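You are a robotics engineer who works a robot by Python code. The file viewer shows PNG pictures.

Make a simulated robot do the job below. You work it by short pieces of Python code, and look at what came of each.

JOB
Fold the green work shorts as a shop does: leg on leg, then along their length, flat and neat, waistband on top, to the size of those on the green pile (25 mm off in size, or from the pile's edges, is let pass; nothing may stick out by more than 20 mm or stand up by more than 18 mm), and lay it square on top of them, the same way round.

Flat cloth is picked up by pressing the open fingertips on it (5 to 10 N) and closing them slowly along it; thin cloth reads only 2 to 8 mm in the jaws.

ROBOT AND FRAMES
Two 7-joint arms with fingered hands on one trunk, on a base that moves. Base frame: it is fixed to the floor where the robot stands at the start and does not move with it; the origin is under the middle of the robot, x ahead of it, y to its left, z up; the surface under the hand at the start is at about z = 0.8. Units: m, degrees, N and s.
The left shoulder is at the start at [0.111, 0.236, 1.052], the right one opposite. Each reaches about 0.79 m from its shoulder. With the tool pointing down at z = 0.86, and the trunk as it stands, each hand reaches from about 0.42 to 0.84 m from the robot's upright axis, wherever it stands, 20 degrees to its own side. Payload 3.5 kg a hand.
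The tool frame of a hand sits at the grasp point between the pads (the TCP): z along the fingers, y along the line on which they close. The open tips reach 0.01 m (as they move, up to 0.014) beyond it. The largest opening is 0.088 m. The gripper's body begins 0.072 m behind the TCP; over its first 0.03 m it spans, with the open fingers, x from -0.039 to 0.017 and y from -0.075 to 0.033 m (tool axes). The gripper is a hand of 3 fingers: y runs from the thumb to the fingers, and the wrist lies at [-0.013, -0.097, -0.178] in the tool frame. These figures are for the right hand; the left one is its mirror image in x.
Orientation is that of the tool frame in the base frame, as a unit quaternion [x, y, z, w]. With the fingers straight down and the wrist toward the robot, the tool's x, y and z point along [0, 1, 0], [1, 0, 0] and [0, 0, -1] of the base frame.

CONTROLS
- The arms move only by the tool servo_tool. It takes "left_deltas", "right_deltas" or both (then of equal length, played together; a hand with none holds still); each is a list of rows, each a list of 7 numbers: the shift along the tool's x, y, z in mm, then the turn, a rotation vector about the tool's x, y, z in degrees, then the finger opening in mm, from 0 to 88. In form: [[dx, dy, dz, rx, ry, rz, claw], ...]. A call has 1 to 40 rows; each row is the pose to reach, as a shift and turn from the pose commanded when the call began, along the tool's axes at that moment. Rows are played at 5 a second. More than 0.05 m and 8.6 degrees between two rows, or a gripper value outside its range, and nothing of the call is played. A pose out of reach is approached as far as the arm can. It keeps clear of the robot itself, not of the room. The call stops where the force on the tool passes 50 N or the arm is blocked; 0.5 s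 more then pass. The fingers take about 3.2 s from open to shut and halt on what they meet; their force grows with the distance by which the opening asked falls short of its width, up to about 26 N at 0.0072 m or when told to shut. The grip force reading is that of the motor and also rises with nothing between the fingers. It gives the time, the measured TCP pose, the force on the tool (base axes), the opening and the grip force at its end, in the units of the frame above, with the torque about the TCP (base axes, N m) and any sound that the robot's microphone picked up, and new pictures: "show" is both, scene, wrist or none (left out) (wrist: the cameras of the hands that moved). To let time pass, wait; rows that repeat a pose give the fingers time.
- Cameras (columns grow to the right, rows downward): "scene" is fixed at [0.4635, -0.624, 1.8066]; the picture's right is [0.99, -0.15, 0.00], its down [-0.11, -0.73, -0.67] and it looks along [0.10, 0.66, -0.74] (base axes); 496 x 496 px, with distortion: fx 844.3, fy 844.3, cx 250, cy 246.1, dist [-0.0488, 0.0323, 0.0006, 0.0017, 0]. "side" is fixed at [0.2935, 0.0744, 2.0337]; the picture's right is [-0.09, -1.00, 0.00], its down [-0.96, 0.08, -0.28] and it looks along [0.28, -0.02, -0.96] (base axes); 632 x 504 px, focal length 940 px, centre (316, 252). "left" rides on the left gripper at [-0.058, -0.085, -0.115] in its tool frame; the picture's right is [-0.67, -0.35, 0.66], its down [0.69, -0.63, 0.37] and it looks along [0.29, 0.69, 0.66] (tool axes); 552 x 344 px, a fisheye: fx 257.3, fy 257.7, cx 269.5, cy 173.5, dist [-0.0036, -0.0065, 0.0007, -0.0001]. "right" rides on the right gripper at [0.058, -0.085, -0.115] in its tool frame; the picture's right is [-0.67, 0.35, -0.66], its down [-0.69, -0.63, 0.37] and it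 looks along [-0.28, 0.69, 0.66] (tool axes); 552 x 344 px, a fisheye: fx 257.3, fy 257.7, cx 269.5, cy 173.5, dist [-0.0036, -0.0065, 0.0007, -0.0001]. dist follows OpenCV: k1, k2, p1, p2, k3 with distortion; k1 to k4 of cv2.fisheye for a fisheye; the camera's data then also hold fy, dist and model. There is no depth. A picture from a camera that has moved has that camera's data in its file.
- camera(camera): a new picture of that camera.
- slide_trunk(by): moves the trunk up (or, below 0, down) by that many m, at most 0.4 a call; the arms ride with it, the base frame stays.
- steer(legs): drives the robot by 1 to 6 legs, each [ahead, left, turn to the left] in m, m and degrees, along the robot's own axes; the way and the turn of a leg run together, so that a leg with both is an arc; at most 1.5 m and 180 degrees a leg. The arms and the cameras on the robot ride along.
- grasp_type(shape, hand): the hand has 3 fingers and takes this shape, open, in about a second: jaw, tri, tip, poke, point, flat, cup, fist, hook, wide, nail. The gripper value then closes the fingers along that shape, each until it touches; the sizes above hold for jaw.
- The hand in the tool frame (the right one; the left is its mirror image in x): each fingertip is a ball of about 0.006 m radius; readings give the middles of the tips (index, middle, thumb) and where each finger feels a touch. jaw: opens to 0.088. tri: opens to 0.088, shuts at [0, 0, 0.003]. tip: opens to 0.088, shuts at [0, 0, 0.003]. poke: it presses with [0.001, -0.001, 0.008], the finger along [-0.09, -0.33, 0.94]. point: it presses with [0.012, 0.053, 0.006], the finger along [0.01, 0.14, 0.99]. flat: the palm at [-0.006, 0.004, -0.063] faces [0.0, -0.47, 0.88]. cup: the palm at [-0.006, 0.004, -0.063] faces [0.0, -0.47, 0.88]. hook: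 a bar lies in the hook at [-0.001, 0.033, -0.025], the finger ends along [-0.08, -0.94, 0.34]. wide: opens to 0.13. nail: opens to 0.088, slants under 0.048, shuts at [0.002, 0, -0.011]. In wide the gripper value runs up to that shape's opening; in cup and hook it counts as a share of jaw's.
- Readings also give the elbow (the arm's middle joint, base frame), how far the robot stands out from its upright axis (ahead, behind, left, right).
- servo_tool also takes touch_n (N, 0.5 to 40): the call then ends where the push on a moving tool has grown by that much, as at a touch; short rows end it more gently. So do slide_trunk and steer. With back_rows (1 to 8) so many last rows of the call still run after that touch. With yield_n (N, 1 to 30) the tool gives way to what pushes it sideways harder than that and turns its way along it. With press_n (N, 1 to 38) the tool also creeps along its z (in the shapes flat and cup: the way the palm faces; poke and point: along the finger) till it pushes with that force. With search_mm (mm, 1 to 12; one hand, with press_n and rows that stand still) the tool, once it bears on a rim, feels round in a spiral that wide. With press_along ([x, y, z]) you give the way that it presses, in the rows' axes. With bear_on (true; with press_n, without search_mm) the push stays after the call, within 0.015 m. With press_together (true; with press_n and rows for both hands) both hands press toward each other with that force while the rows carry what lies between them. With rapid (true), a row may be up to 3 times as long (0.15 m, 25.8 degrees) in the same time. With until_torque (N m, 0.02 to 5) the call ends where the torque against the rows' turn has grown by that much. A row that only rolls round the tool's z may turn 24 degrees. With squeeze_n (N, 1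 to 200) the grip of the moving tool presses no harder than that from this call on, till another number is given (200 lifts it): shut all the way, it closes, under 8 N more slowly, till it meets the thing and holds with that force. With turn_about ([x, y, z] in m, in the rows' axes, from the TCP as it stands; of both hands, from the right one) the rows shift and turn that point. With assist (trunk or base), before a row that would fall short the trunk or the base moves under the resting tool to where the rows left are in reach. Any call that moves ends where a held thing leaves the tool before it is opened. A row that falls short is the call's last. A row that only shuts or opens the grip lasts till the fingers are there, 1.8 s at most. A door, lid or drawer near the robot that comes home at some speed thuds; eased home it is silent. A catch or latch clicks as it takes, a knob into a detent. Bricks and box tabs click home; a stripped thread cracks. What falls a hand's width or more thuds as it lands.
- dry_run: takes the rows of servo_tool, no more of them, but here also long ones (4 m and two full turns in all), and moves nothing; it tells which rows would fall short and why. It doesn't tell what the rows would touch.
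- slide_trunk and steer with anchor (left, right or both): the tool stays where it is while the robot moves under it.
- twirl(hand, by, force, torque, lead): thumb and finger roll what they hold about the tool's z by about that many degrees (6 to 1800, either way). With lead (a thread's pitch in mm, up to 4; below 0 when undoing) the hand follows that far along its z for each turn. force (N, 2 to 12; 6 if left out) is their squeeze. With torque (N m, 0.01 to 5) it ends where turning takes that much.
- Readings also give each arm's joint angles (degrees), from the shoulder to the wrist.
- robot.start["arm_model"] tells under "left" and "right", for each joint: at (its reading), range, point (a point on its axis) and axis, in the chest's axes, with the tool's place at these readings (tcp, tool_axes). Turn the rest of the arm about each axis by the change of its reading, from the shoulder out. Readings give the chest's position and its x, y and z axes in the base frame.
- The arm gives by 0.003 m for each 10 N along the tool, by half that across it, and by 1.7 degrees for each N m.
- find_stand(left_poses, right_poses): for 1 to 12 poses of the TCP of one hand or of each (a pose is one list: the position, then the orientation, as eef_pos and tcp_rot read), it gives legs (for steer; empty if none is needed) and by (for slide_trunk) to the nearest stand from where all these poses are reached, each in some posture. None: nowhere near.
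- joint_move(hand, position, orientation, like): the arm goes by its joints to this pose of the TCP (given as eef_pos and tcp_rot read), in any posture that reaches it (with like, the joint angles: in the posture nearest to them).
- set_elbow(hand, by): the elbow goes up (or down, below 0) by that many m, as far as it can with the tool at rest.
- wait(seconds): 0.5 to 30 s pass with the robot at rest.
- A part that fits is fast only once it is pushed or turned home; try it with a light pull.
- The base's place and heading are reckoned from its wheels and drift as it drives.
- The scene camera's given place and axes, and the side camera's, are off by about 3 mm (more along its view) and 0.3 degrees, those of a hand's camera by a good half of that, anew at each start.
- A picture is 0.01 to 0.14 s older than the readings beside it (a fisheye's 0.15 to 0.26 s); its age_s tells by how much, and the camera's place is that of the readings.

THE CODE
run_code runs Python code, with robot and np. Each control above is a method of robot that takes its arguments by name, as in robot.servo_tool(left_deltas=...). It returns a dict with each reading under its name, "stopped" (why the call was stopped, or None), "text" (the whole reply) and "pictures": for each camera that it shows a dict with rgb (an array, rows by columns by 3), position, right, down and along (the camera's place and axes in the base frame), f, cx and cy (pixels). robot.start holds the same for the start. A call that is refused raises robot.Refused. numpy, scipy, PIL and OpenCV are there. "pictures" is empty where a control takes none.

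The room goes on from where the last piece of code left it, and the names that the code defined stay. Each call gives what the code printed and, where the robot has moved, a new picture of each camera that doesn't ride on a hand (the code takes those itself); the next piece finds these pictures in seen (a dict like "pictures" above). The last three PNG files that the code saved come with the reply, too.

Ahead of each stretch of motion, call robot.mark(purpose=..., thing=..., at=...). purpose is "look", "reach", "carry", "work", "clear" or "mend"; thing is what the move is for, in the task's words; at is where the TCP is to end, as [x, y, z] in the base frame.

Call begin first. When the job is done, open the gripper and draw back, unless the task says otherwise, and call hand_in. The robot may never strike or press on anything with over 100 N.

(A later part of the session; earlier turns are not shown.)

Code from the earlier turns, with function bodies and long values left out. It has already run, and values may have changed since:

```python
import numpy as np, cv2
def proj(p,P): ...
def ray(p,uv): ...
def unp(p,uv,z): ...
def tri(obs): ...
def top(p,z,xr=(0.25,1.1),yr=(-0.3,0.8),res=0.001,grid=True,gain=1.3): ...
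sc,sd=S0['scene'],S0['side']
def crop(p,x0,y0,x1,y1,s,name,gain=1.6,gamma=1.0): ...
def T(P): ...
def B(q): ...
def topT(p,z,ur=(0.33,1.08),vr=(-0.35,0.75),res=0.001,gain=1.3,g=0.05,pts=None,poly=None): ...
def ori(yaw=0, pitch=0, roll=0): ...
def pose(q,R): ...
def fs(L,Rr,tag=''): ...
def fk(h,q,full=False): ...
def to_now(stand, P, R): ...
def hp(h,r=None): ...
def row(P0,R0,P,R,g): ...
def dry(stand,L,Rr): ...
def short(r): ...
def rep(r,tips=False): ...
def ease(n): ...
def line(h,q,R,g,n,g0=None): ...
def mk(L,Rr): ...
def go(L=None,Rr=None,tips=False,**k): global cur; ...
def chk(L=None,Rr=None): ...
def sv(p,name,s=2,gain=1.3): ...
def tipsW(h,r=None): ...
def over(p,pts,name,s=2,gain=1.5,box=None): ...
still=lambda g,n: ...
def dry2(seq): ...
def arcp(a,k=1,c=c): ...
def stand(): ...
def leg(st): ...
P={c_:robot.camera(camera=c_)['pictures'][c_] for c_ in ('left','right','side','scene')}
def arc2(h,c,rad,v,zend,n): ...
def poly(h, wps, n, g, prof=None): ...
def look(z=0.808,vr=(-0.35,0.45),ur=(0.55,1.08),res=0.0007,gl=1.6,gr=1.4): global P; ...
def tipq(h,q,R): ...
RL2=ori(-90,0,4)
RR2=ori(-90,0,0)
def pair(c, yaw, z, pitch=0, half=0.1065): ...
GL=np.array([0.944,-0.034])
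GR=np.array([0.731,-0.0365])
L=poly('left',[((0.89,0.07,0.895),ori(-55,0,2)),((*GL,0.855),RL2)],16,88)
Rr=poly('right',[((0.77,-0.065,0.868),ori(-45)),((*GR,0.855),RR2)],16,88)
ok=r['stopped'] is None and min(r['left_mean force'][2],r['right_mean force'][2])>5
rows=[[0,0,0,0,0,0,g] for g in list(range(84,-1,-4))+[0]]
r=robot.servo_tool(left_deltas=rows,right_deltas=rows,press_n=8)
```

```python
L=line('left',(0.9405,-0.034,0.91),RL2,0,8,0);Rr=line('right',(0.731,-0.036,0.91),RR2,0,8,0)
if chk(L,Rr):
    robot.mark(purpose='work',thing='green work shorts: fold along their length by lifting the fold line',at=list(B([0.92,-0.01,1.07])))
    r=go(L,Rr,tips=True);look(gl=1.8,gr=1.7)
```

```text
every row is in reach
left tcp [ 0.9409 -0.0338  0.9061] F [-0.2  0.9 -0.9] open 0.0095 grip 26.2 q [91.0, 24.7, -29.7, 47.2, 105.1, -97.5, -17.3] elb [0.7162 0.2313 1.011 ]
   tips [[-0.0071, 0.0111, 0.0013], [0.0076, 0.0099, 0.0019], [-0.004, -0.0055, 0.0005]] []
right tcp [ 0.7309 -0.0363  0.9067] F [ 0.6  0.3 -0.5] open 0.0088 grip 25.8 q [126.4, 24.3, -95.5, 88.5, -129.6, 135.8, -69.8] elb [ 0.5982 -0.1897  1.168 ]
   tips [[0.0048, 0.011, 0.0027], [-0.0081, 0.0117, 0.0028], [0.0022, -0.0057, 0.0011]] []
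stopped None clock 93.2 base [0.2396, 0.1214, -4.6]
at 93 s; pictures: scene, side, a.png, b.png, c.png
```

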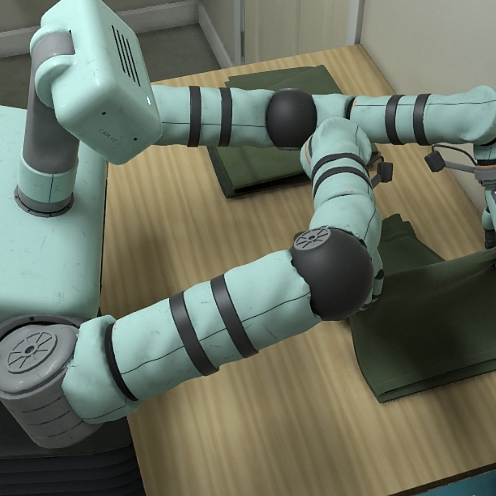

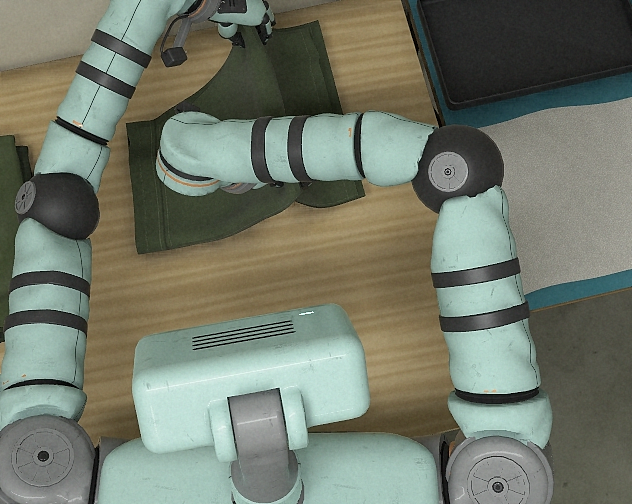

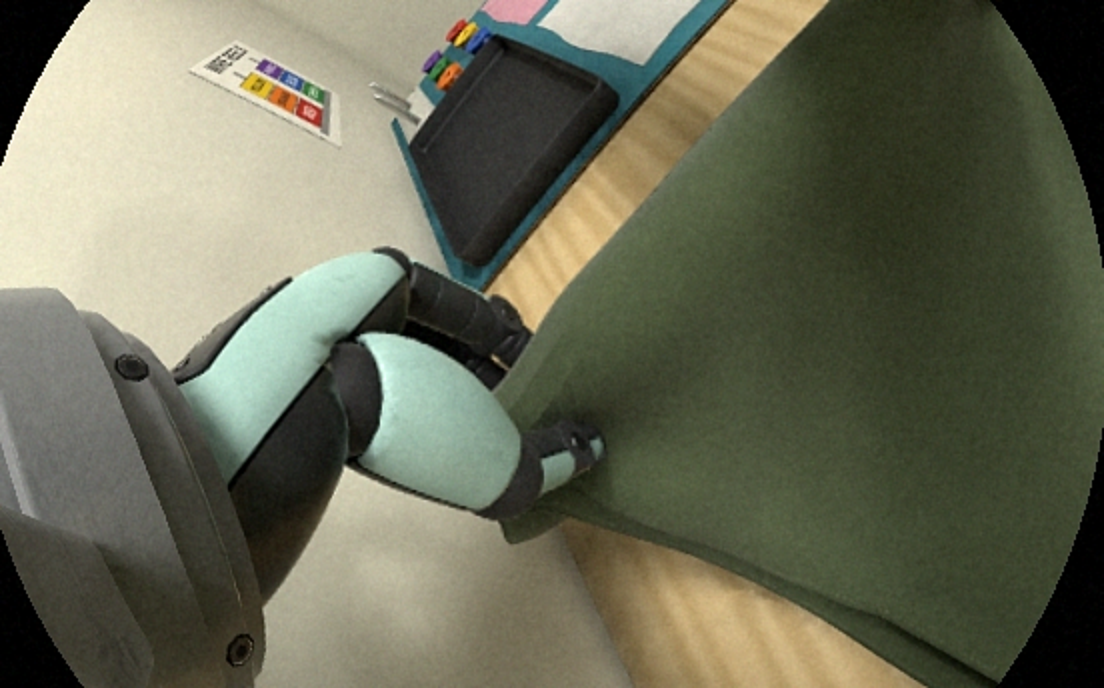

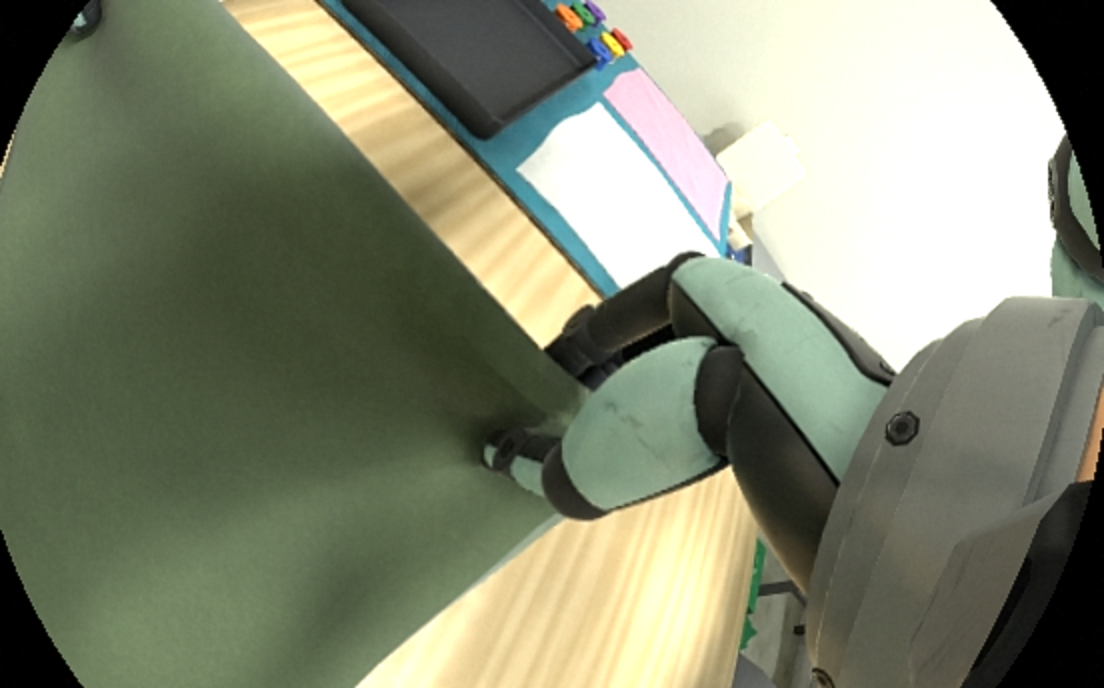

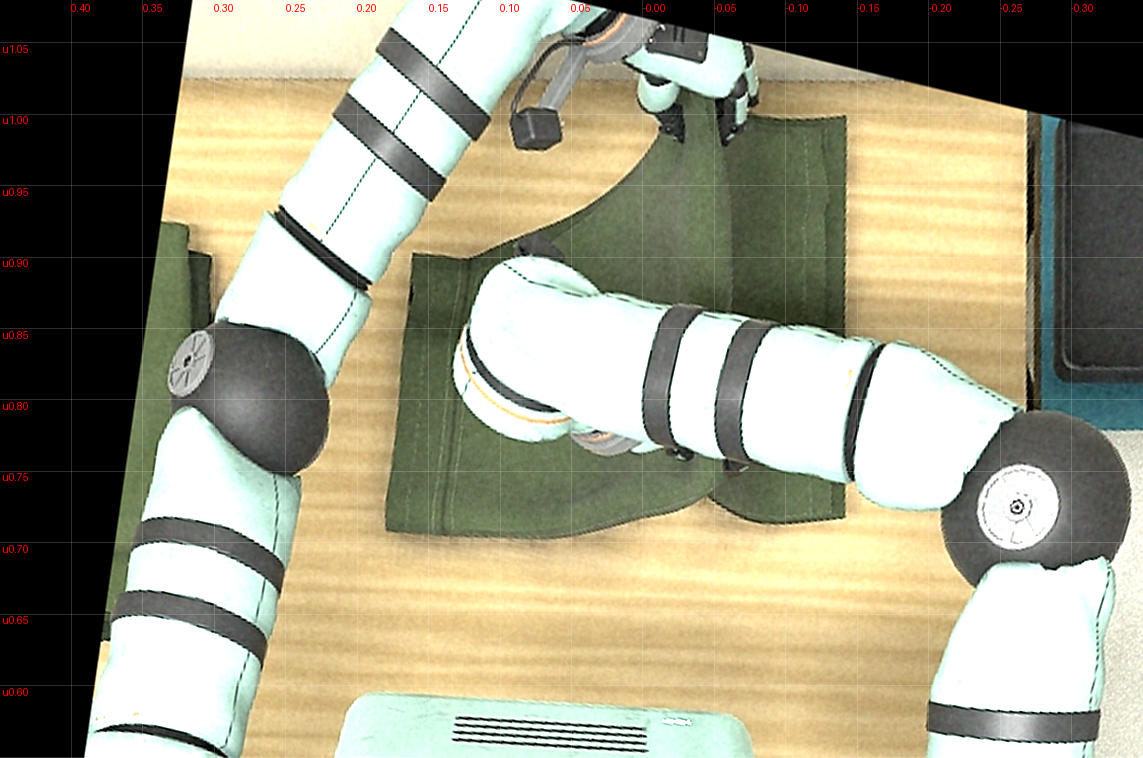

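```python
HALF=0.105
def pp(c,yaw,z,pitch=0): return pair(c,yaw,z,pitch,HALF)
w=[pp((0.830,-0.033),-90,0.98),pp((0.815,-0.02),-86,1.035),pp((0.79,0.015),-72,1.07)]
L=poly('left',[a[0] for a in w],18,0);Rr=poly('right',[a[1] for a in w],18,0)
if chk(L,Rr):
    r=go(L,Rr,tips=True);look(gl=1.8,gr=1.7)
```

```text
every row is in reach
left tcp [0.8895 0.0462 1.07  ] F [ 0.9 -0.2 -1.4] open 0.0095 grip 26.3 q [97.4, 44.0, -29.5, 73.1, 121.9, -115.1, 27.2] elb [0.7222 0.3164 1.076 ]
   tips [[-0.0069, 0.0111, 0.0032], [0.0076, 0.0099, 0.0019], [-0.004, -0.0055, 0.0005]] []
right tcp [ 0.6892 -0.0181  1.0692] F [ 0.8 -0.9 -0.4] open 0.0088 grip 26.2 q [148.5, 32.9, -92.1, 94.0, -123.4, 141.3, -93.7] elb [ 0.529  -0.1922  1.279 ]
   tips [[0.0048, 0.011, 0.0027], [-0.009, 0.0099, 0.0029], [0.0022, -0.0057, 0.0011]] []
stopped None clock 98.1 base [0.2396, 0.1214, -4.6]
at 98 s; pictures: scene, side, a.png, b.png, c.png
```

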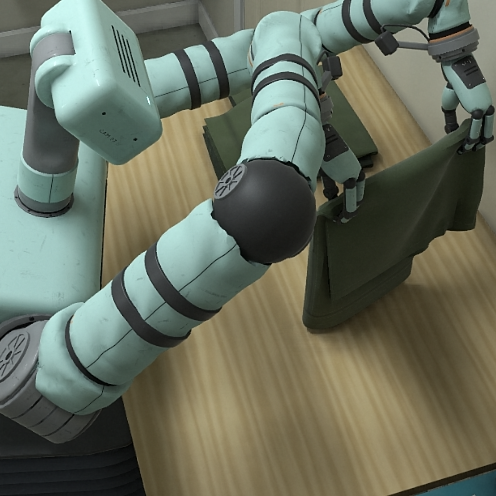

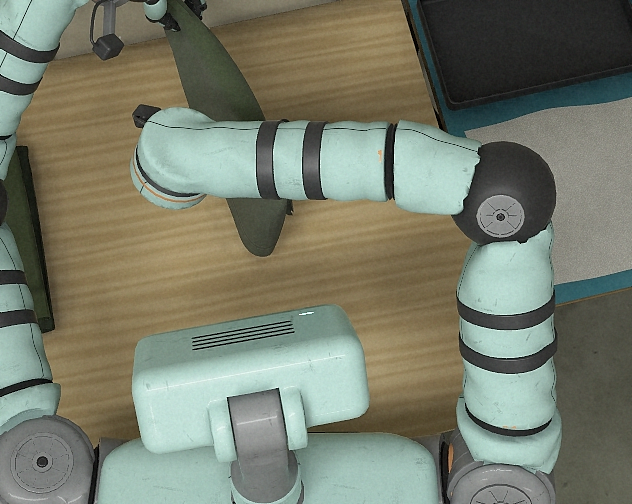

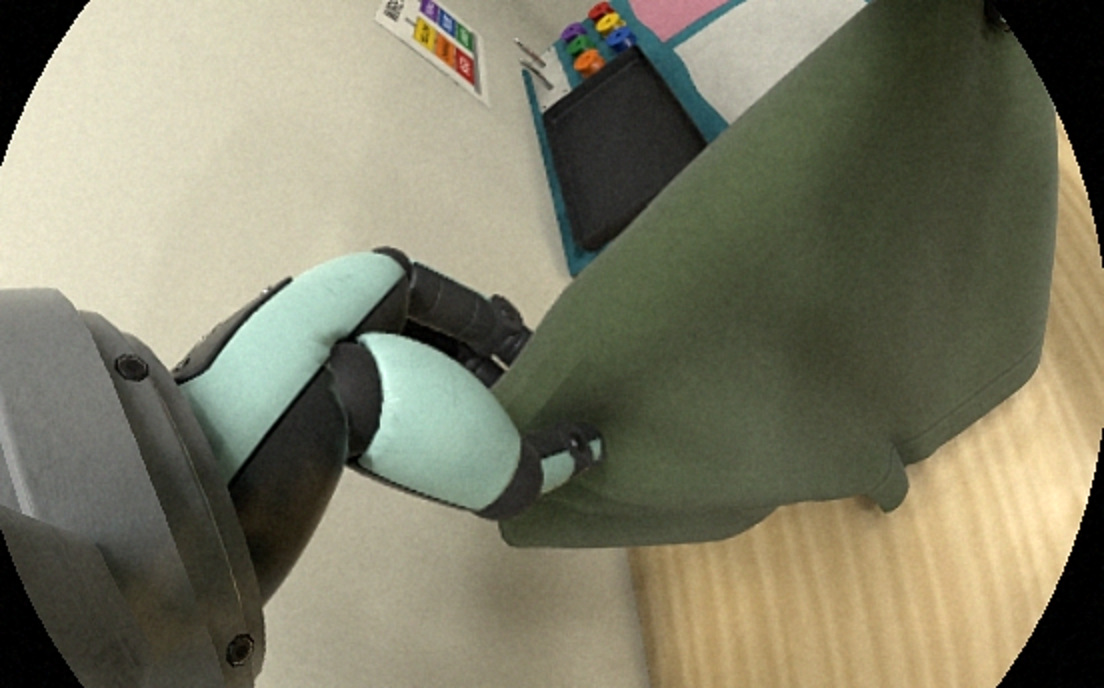

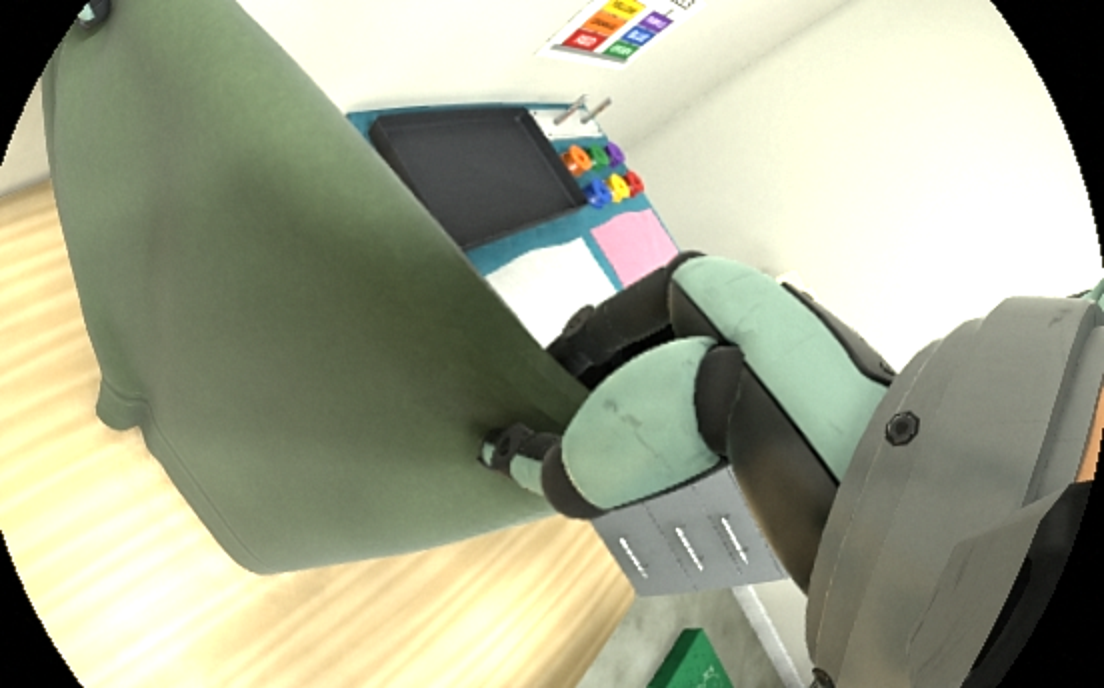

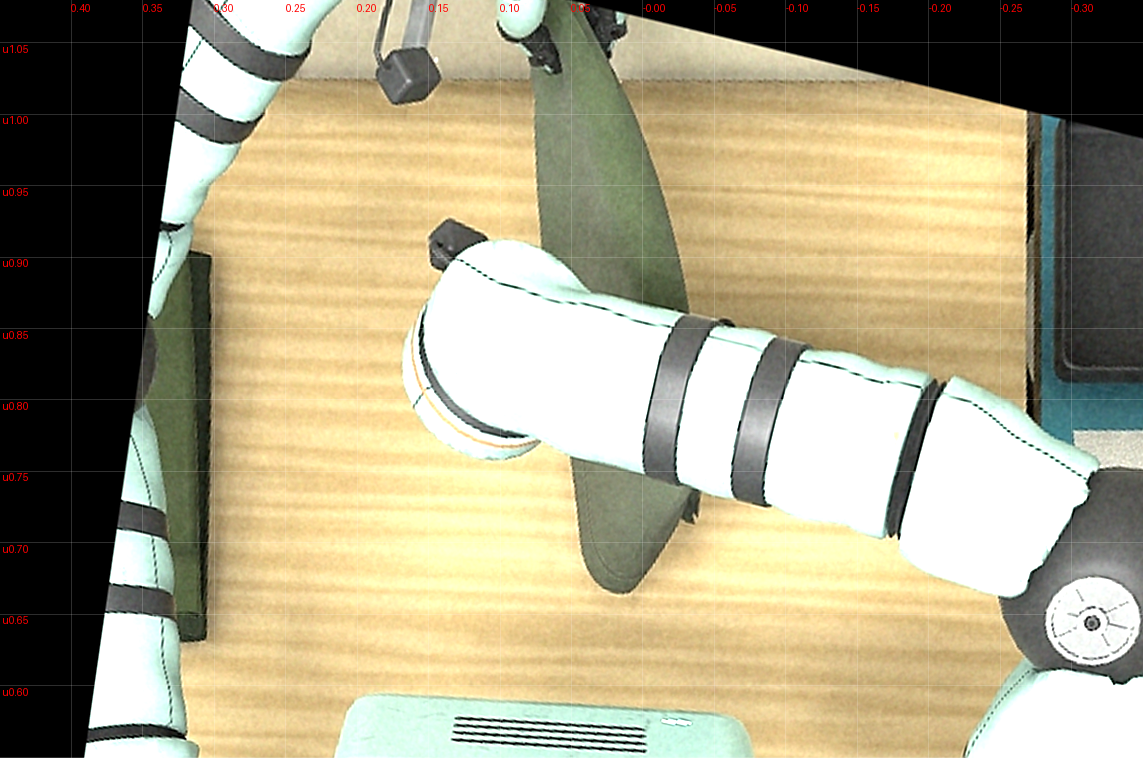

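```python
crop(P['scene'],290,90,496,345,5,'a.png',gain=2.6)
crop(P['left'],240,150,552,300,4,'b.png',gain=2.4)
```

```text
at 98 s; pictures: a.png, b.png
```

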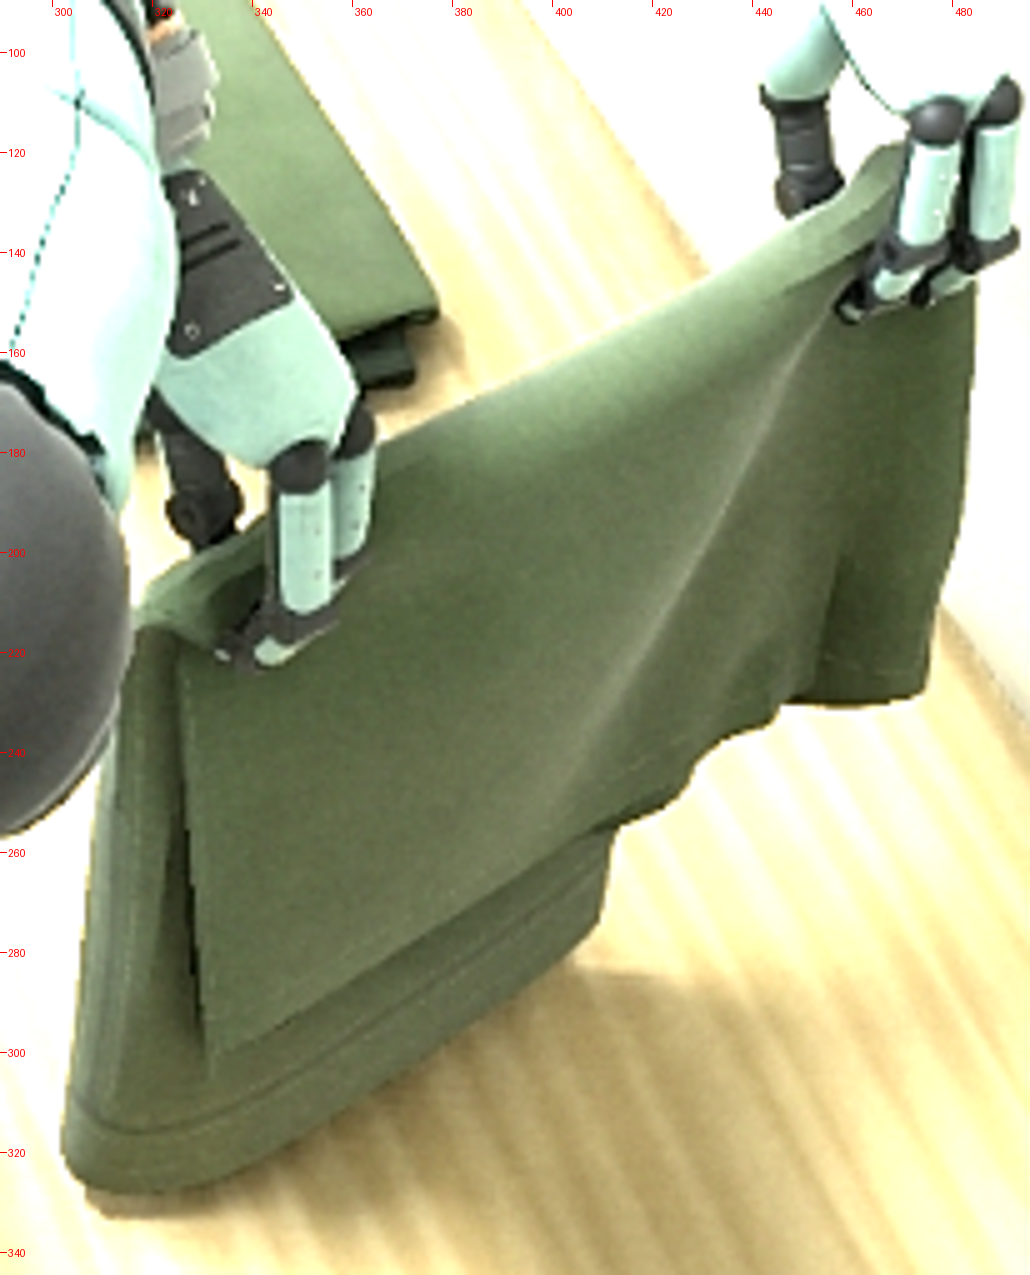

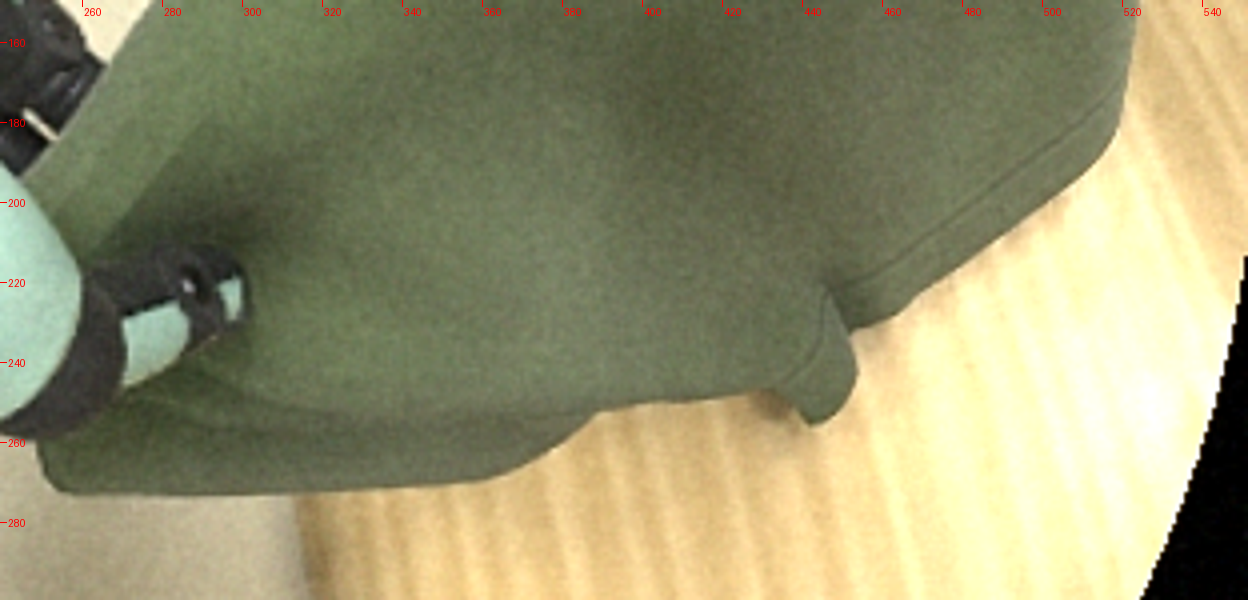

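```python
sN=tuple(stand())
def back(s2,w):
    out=[]
    for q,R in w:
        Pn,Rn=to_now(s2,B(np.array(q,float)),R);out.append((T(Pn),Rn))
    return out
VC=0.447
for s2 in [(0.2,0.33,5),(0.19,0.34,3),(0.18,0.35,5)]:
  for u0 in (0.56,0.59):
    seq=[(sN,*pp((0.755,0.05),-48,1.088,-4)),(s2,*pp((u0,VC),0,1.088,-10)),(s2,*pp((0.62,VC),0,1.03,-12)),(s2,*pp((0.7,VC),0,0.97,-15)),(s2,*pp((0.79,VC),0,0.91,-18)),(s2,*pp((0.88,VC),0,0.862,-18))]
    print(s2,u0,short(dry2(seq)),[b[0] for b in back(s2,pp((u0,VC),0,1.088,-10))])
```

```text
(0.2, 0.33, 5) 0.56 every row is in reach [array([0.6667, 0.1815, 1.088 ]), array([ 0.6008, -0.0179,  1.088 ])]
(0.2, 0.33, 5) 0.59 every row is in reach [array([0.6952, 0.1721, 1.088 ]), array([ 0.6293, -0.0273,  1.088 ])]
(0.19, 0.34, 3) 0.56 every row is in reach [array([0.6698, 0.1834, 1.088 ]), array([ 0.6109, -0.0182,  1.088 ])]
(0.19, 0.34, 3) 0.59 every row is in reach [array([0.6986, 0.175 , 1.088 ]), array([ 0.6397, -0.0266,  1.088 ])]
(0.18, 0.35, 5) 0.56 every row is in reach [array([0.6794, 0.1562, 1.088 ]), array([ 0.6135, -0.0432,  1.088 ])]
(0.18, 0.35, 5) 0.59 every row is in reach [array([0.7079, 0.1468, 1.088 ]), array([ 0.642 , -0.0526,  1.088 ])]
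at 99 s; pictures: scene, side
```

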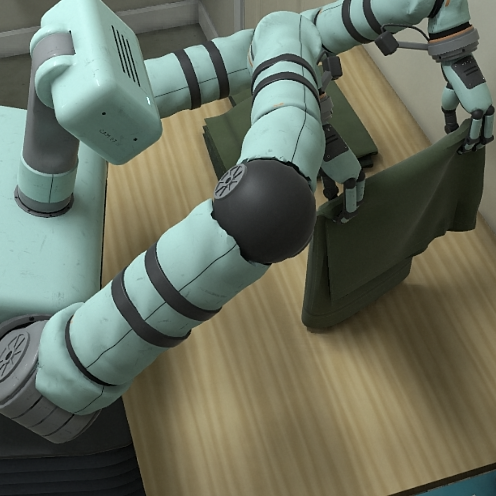

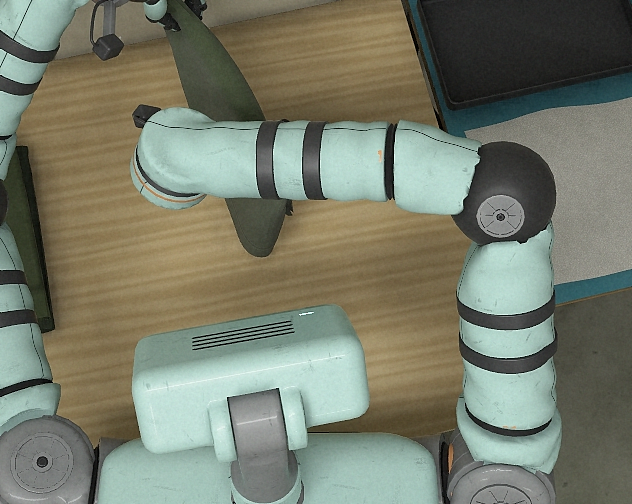

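```python
def pairnow():
    l=T(hp('left')[0]);r_=T(hp('right')[0]);c=(l+r_)/2;d=l-r_
    return c,np.degrees(np.arctan2(-d[0],d[1])),np.hypot(d[0],d[1])/2
def pairpath(wps,n,p0,prof=None,s=None):
    # wps: (u,v,z,yaw,pitch,half)
    from scipy.interpolate import PchipInterpolator
    c,y,hf=pairnow();A=np.array([[*c,y,p0,hf]]+list(wps),float)
    t=np.arange(len(A)) if prof is None else np.array([0]+list(prof),float)
    f=PchipInterpolator(t,A);L=[];Rr=[]
    for a in f((ease(n) if s is None else s)*t[-1]):
        l,r_=pair(a[:2],a[3],a[2],a[4],a[5]);L.append((*l,0));Rr.append((*r_,0))
    return L,Rr
s2=(0.2,0.33,5)
L,Rr=pairpath([(0.715,0.055,1.088,-45,-5,HALF),(0.634,0.082,1.088,-18.3,-10,HALF)],16,0)
if chk(L,Rr):
    robot.mark(purpose='carry',thing='folded green work shorts to the green pile',at=list(B([0.878,0.552,0.862])))
    r=go(L,Rr)
    if r['stopped'] is None:
        print(leg(s2))
        r=robot.steer(legs=[leg(s2)]);cur=r;rep(r);print(stand(),pairnow())
    look(gl=1.8,gr=1.7,vr=(0.1,0.7),ur=(0.35,1.0))
```

```text
every row is in reach
left tcp [0.6668 0.1819 1.0867] F [ 0.1 -0.2 -0.8] open 0.007 grip 26.0 q [118.3, 87.2, -51.3, 132.0, 150.5, -121.0, 113.3] elb [0.6104 0.4853 1.186 ]
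right tcp [ 0.6013 -0.018   1.0888] F [ 0.3  0.4 -1.7] open 0.0066 grip 26.0 q [139.9, 51.9, -69.1, 120.3, -113.2, 120.6, -115.9] elb [ 0.5061 -0.296   1.263 ]
stopped None clock 102.9 base [0.2396, 0.1214, -4.6]
[-0.07319194053490342, 0.2426281348113105, 18.299999999999997]
left tcp [0.559  0.547  1.0867] F [ 0.1 -1.5  0.7] open 0.007 grip 26.3 q [118.3, 87.2, -51.3, 132.2, 150.4, -121.0, 113.3] elb [0.4094 0.8175 1.186 ]
right tcp [0.5594 0.3365 1.0884] F [-0.3  0.8 -0.6] open 0.0063 grip 25.9 q [139.9, 52.0, -69.1, 120.4, -113.2, 120.7, -115.8] elb [0.556  0.0434 1.263 ]
stopped None clock 105.3 base [0.1495, 0.3507, 13.5]
[0.2008 0.3241 4.8   ] (array([0.5592, 0.4417, 1.0876]), np.float64(0.12269724869521292), np.float64(0.10529589260745165))
at 106 s; pictures: scene, side, a.png, b.png, c.png
```

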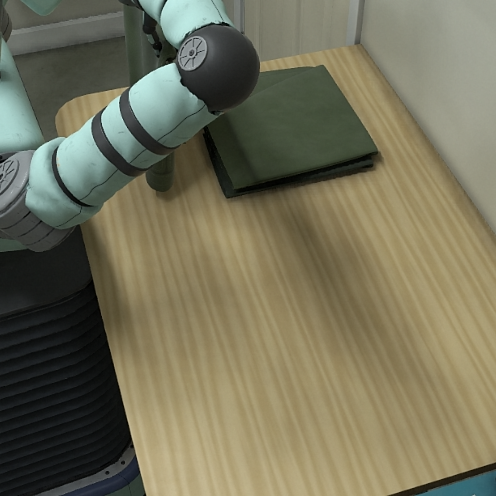

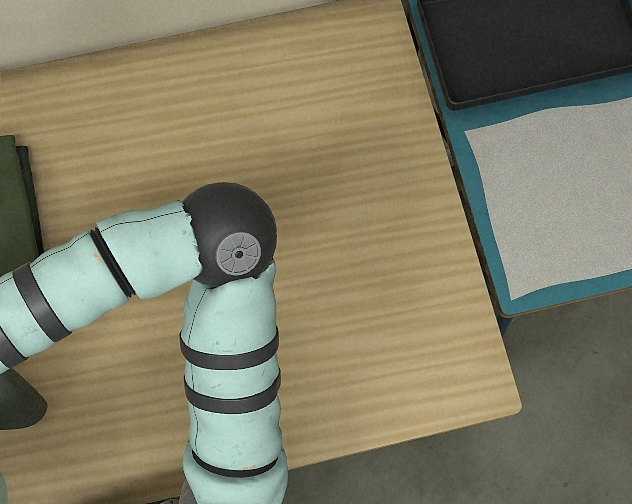

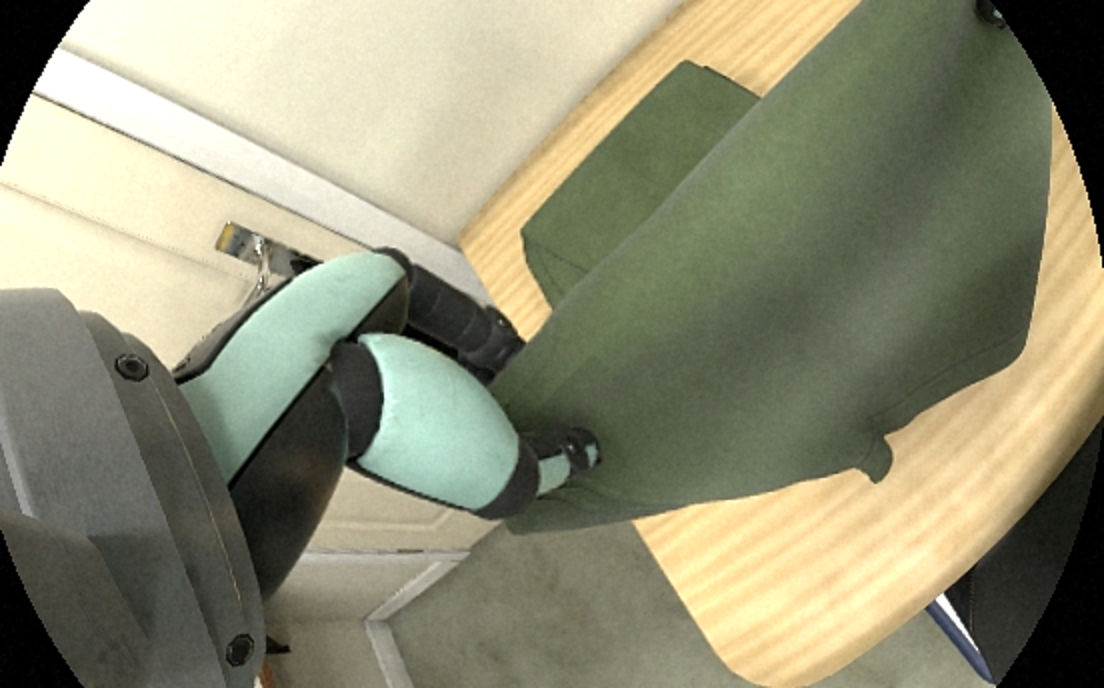

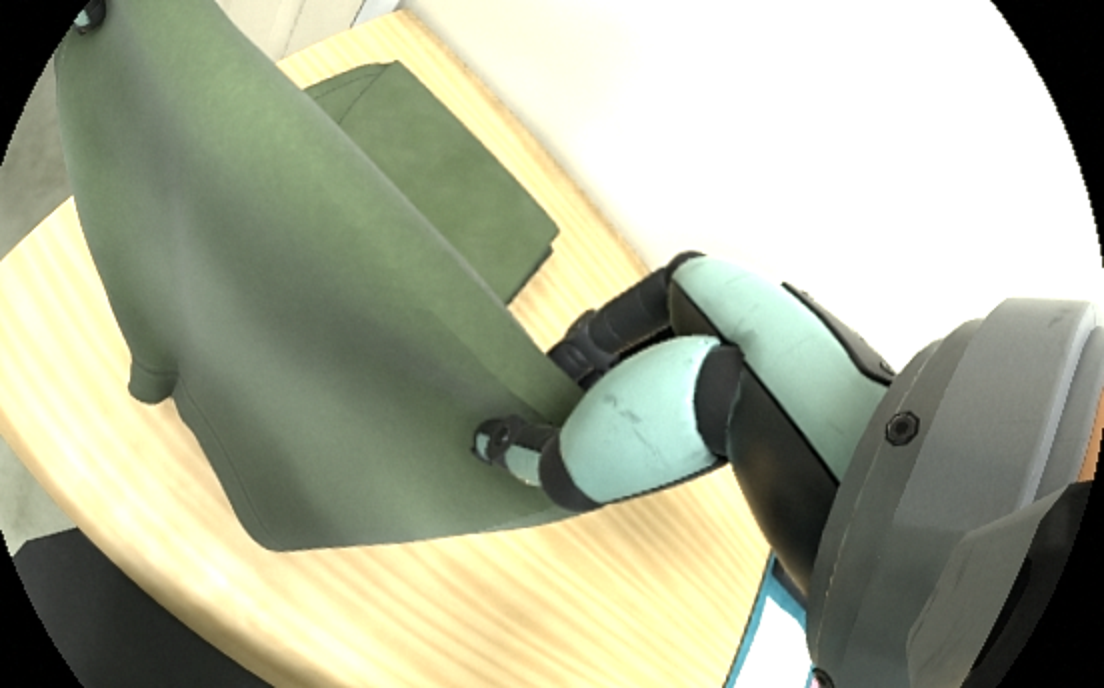

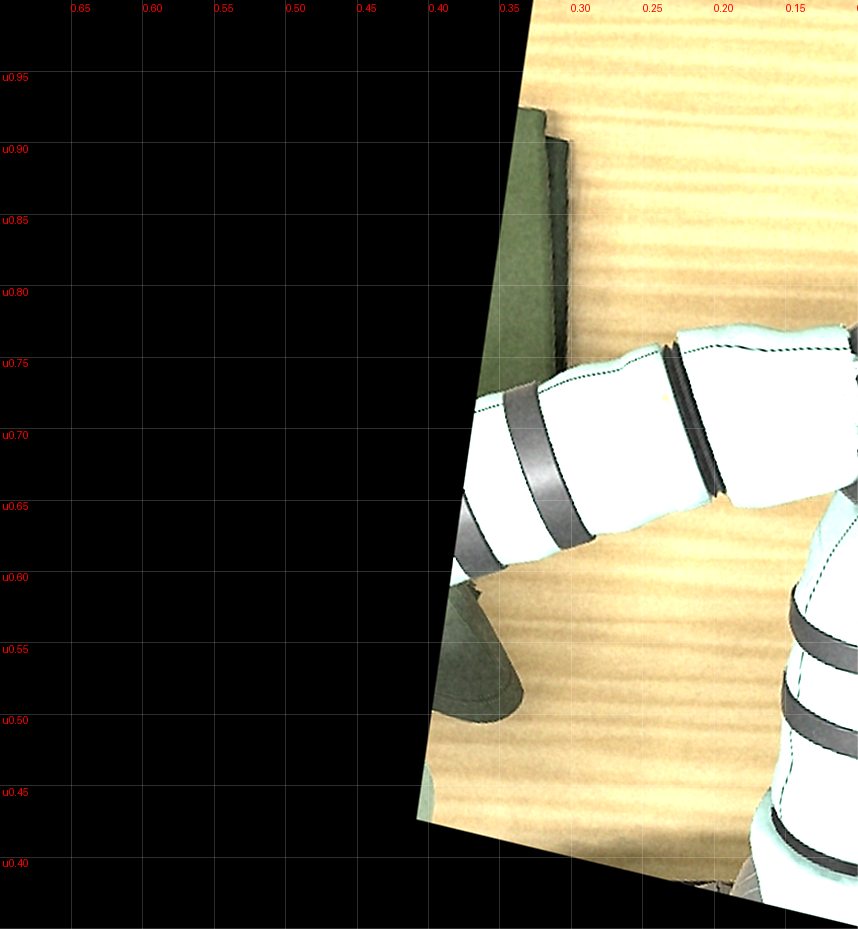

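```python
W6=P
for n,o in [('far-left',[(P['left'],(261,116)),(P['right'],(198,30.5))]),('far-right',[(P['left'],(343.5,30)),(P['right'],(279,116.5))]),
 ('far-right+fixed',[(P['left'],(343.5,30)),(P['right'],(279,116.5)),(sc,(377,151.5)),(sd,(13,134.5))]),
 ('far-left+scene',[(P['left'],(261,116)),(P['right'],(198,30.5)),(sc,(323,65.5))]),
 ('table corner',[(P['left'],(229.5,121)),(P['right'],(201,5))]),
 ('wb centre',[(P['left'],(510,178)),(P['right'],(135,273))]),('wb outer',[(P['left'],(439,240)),(P['right'],(70,199))]),('wb centre fixed',[(P['side'],(46,408)),(P['scene'],(160,190))])]:
    x,e=tri(o);print(n,T(x),e)
print('table corner scene',T(unp(sc,(360,44),0.80)),'left',T(unp(P['left'],(229.5,121),0.802)),'right',T(unp(P['right'],(201,5),0.802)))
topT(P['left'],0.825,ur=(0.6,1.05),vr=(0.22,0.72),res=0.0005,gain=1.5).save('a.png');topT(P['right'],0.825,ur=(0.6,1.05),vr=(0.22,0.72),res=0.0005,gain=1.3).save('b.png')
topT(P['scene'],0.825,ur=(0.55,1.05),vr=(0.22,0.72),res=0.0005,gain=1.5).save('c.png')
```

```text
far-left [0.9185 0.5759 0.8238] [0.0006, 0.0006]
far-right [0.9074 0.3077 0.8329] [0.0009, 0.0009]
far-right+fixed [0.9087 0.3086 0.8313] [0.0019, 0.0014, 0.0034, 0.005]
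far-left+scene [0.9094 0.573  0.8302] [0.0015, 0.0021, 0.003]
table corner [1.032  0.659  0.7928] [0.0003, 0.0003]
wb centre [0.4842 0.3361 0.8252] [0.0052, 0.0052]
wb outer [0.4995 0.478  0.8199] [0.0048, 0.0048]
wb centre fixed [0.5263 0.3287 0.8264] [0.0018, 0.0018]
table corner scene [[1.0228 0.6558 0.8   ]] left [[1.0198 0.6552 0.802 ]] right [[1.0209 0.6534 0.802 ]]
at 106 s; pictures: a.png, b.png, c.png
```

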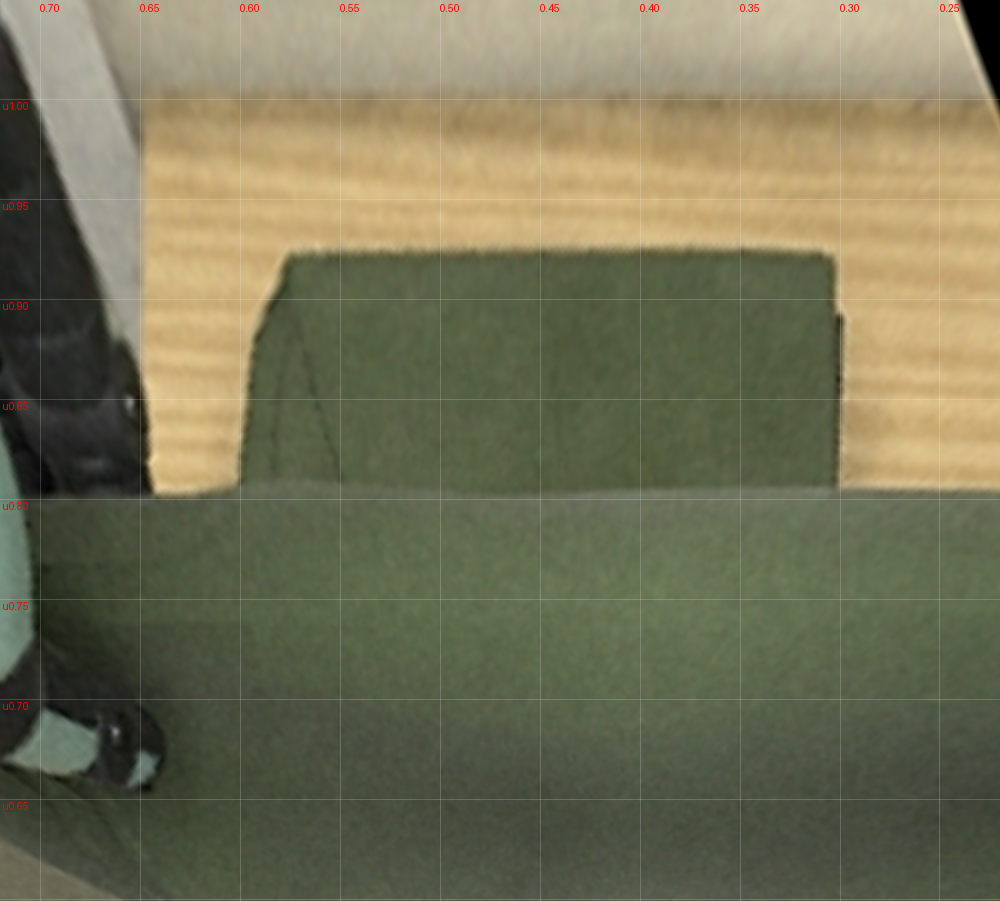

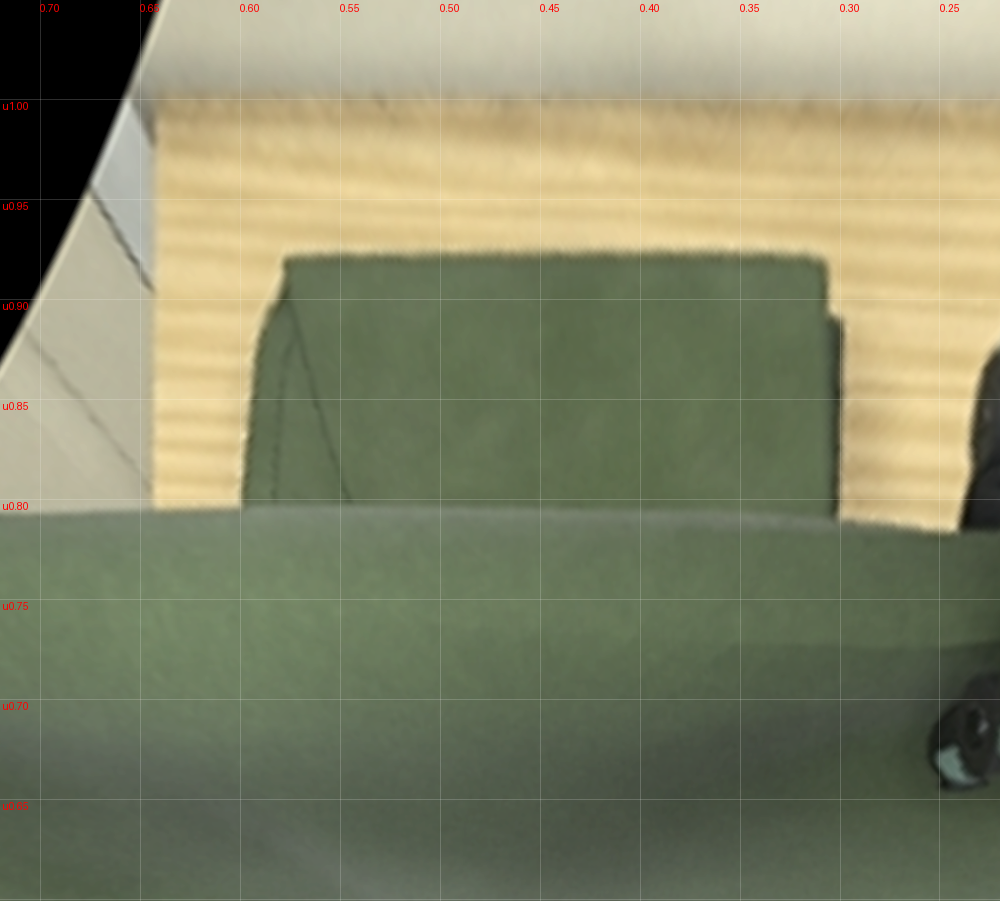

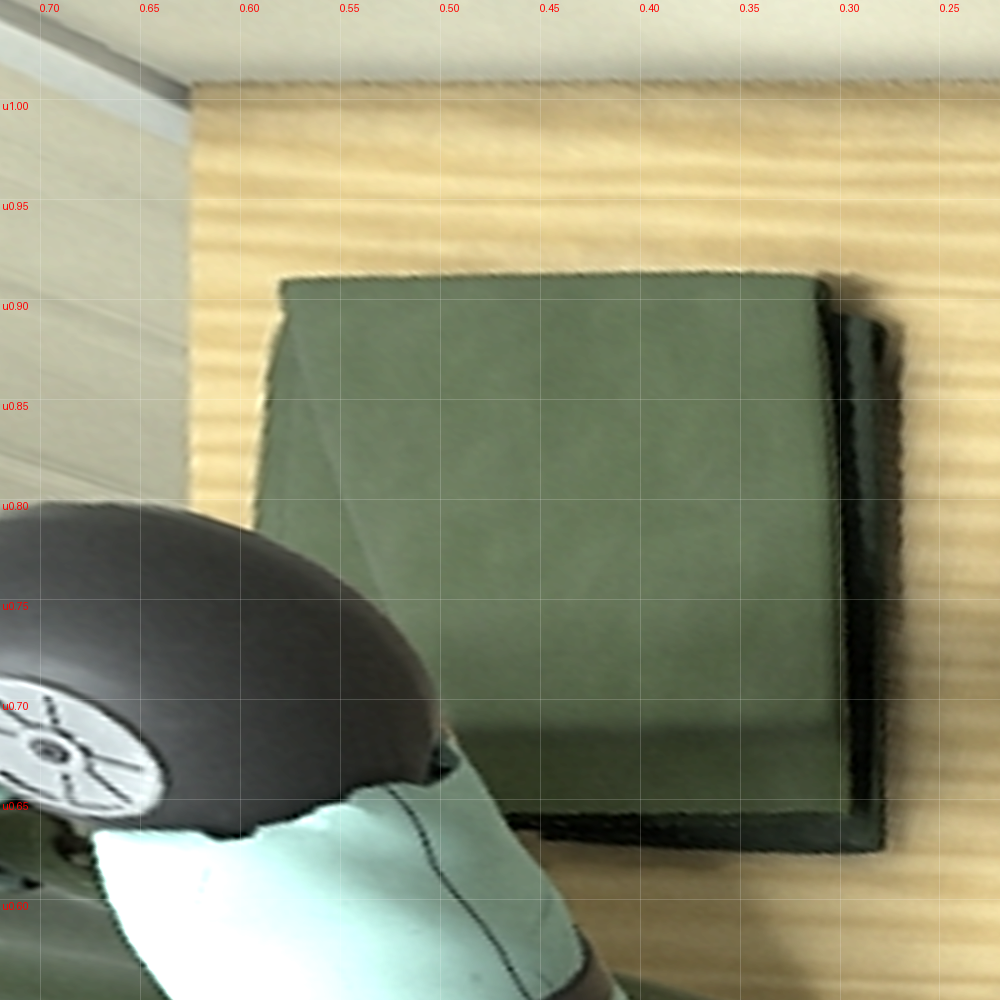

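```python
VC=0.441
L,Rr=pairpath([(0.605,VC,1.06,0,-11,HALF),(0.67,VC,1.015,0,-13,HALF),(0.76,VC,0.955,0,-16,HALF)],16,-10,prof=[1,2.4,4.3])
if chk(L,Rr):
    r=go(L,Rr,tips=True);look(gl=1.8,gr=1.7)
    crop(P['scene'],130,0,400,230,4,'c.png',gain=2.0)
```

```text
every row is in reach
left tcp [0.7601 0.545  0.955 ] F [-2.5 -1.7  0.3] open 0.007 grip 26.3 q [94.2, 61.3, -54.9, 98.3, 114.8, -111.5, 87.5] elb [0.5234 0.7626 1.082 ]
   tips [[-0.0038, 0.0114, 0.003], [0.009, 0.0094, 0.0028], [-0.0027, -0.0055, 0.0016]] []
right tcp [0.7602 0.3353 0.9551] F [-0.4  0.7  0.4] open 0.0063 grip 25.8 q [118.9, 46.7, -83.4, 93.5, -122.0, 98.5, -132.2] elb [0.6147 0.0506 1.163 ]
   tips [[0.0031, 0.011, 0.0028], [-0.0073, 0.0081, 0.0018], [0.0054, -0.0057, 0.001]] []
stopped None clock 113.0 base [0.1496, 0.3506, 13.5]
at 113 s; pictures: scene, side, a.png, b.png, c.png
```

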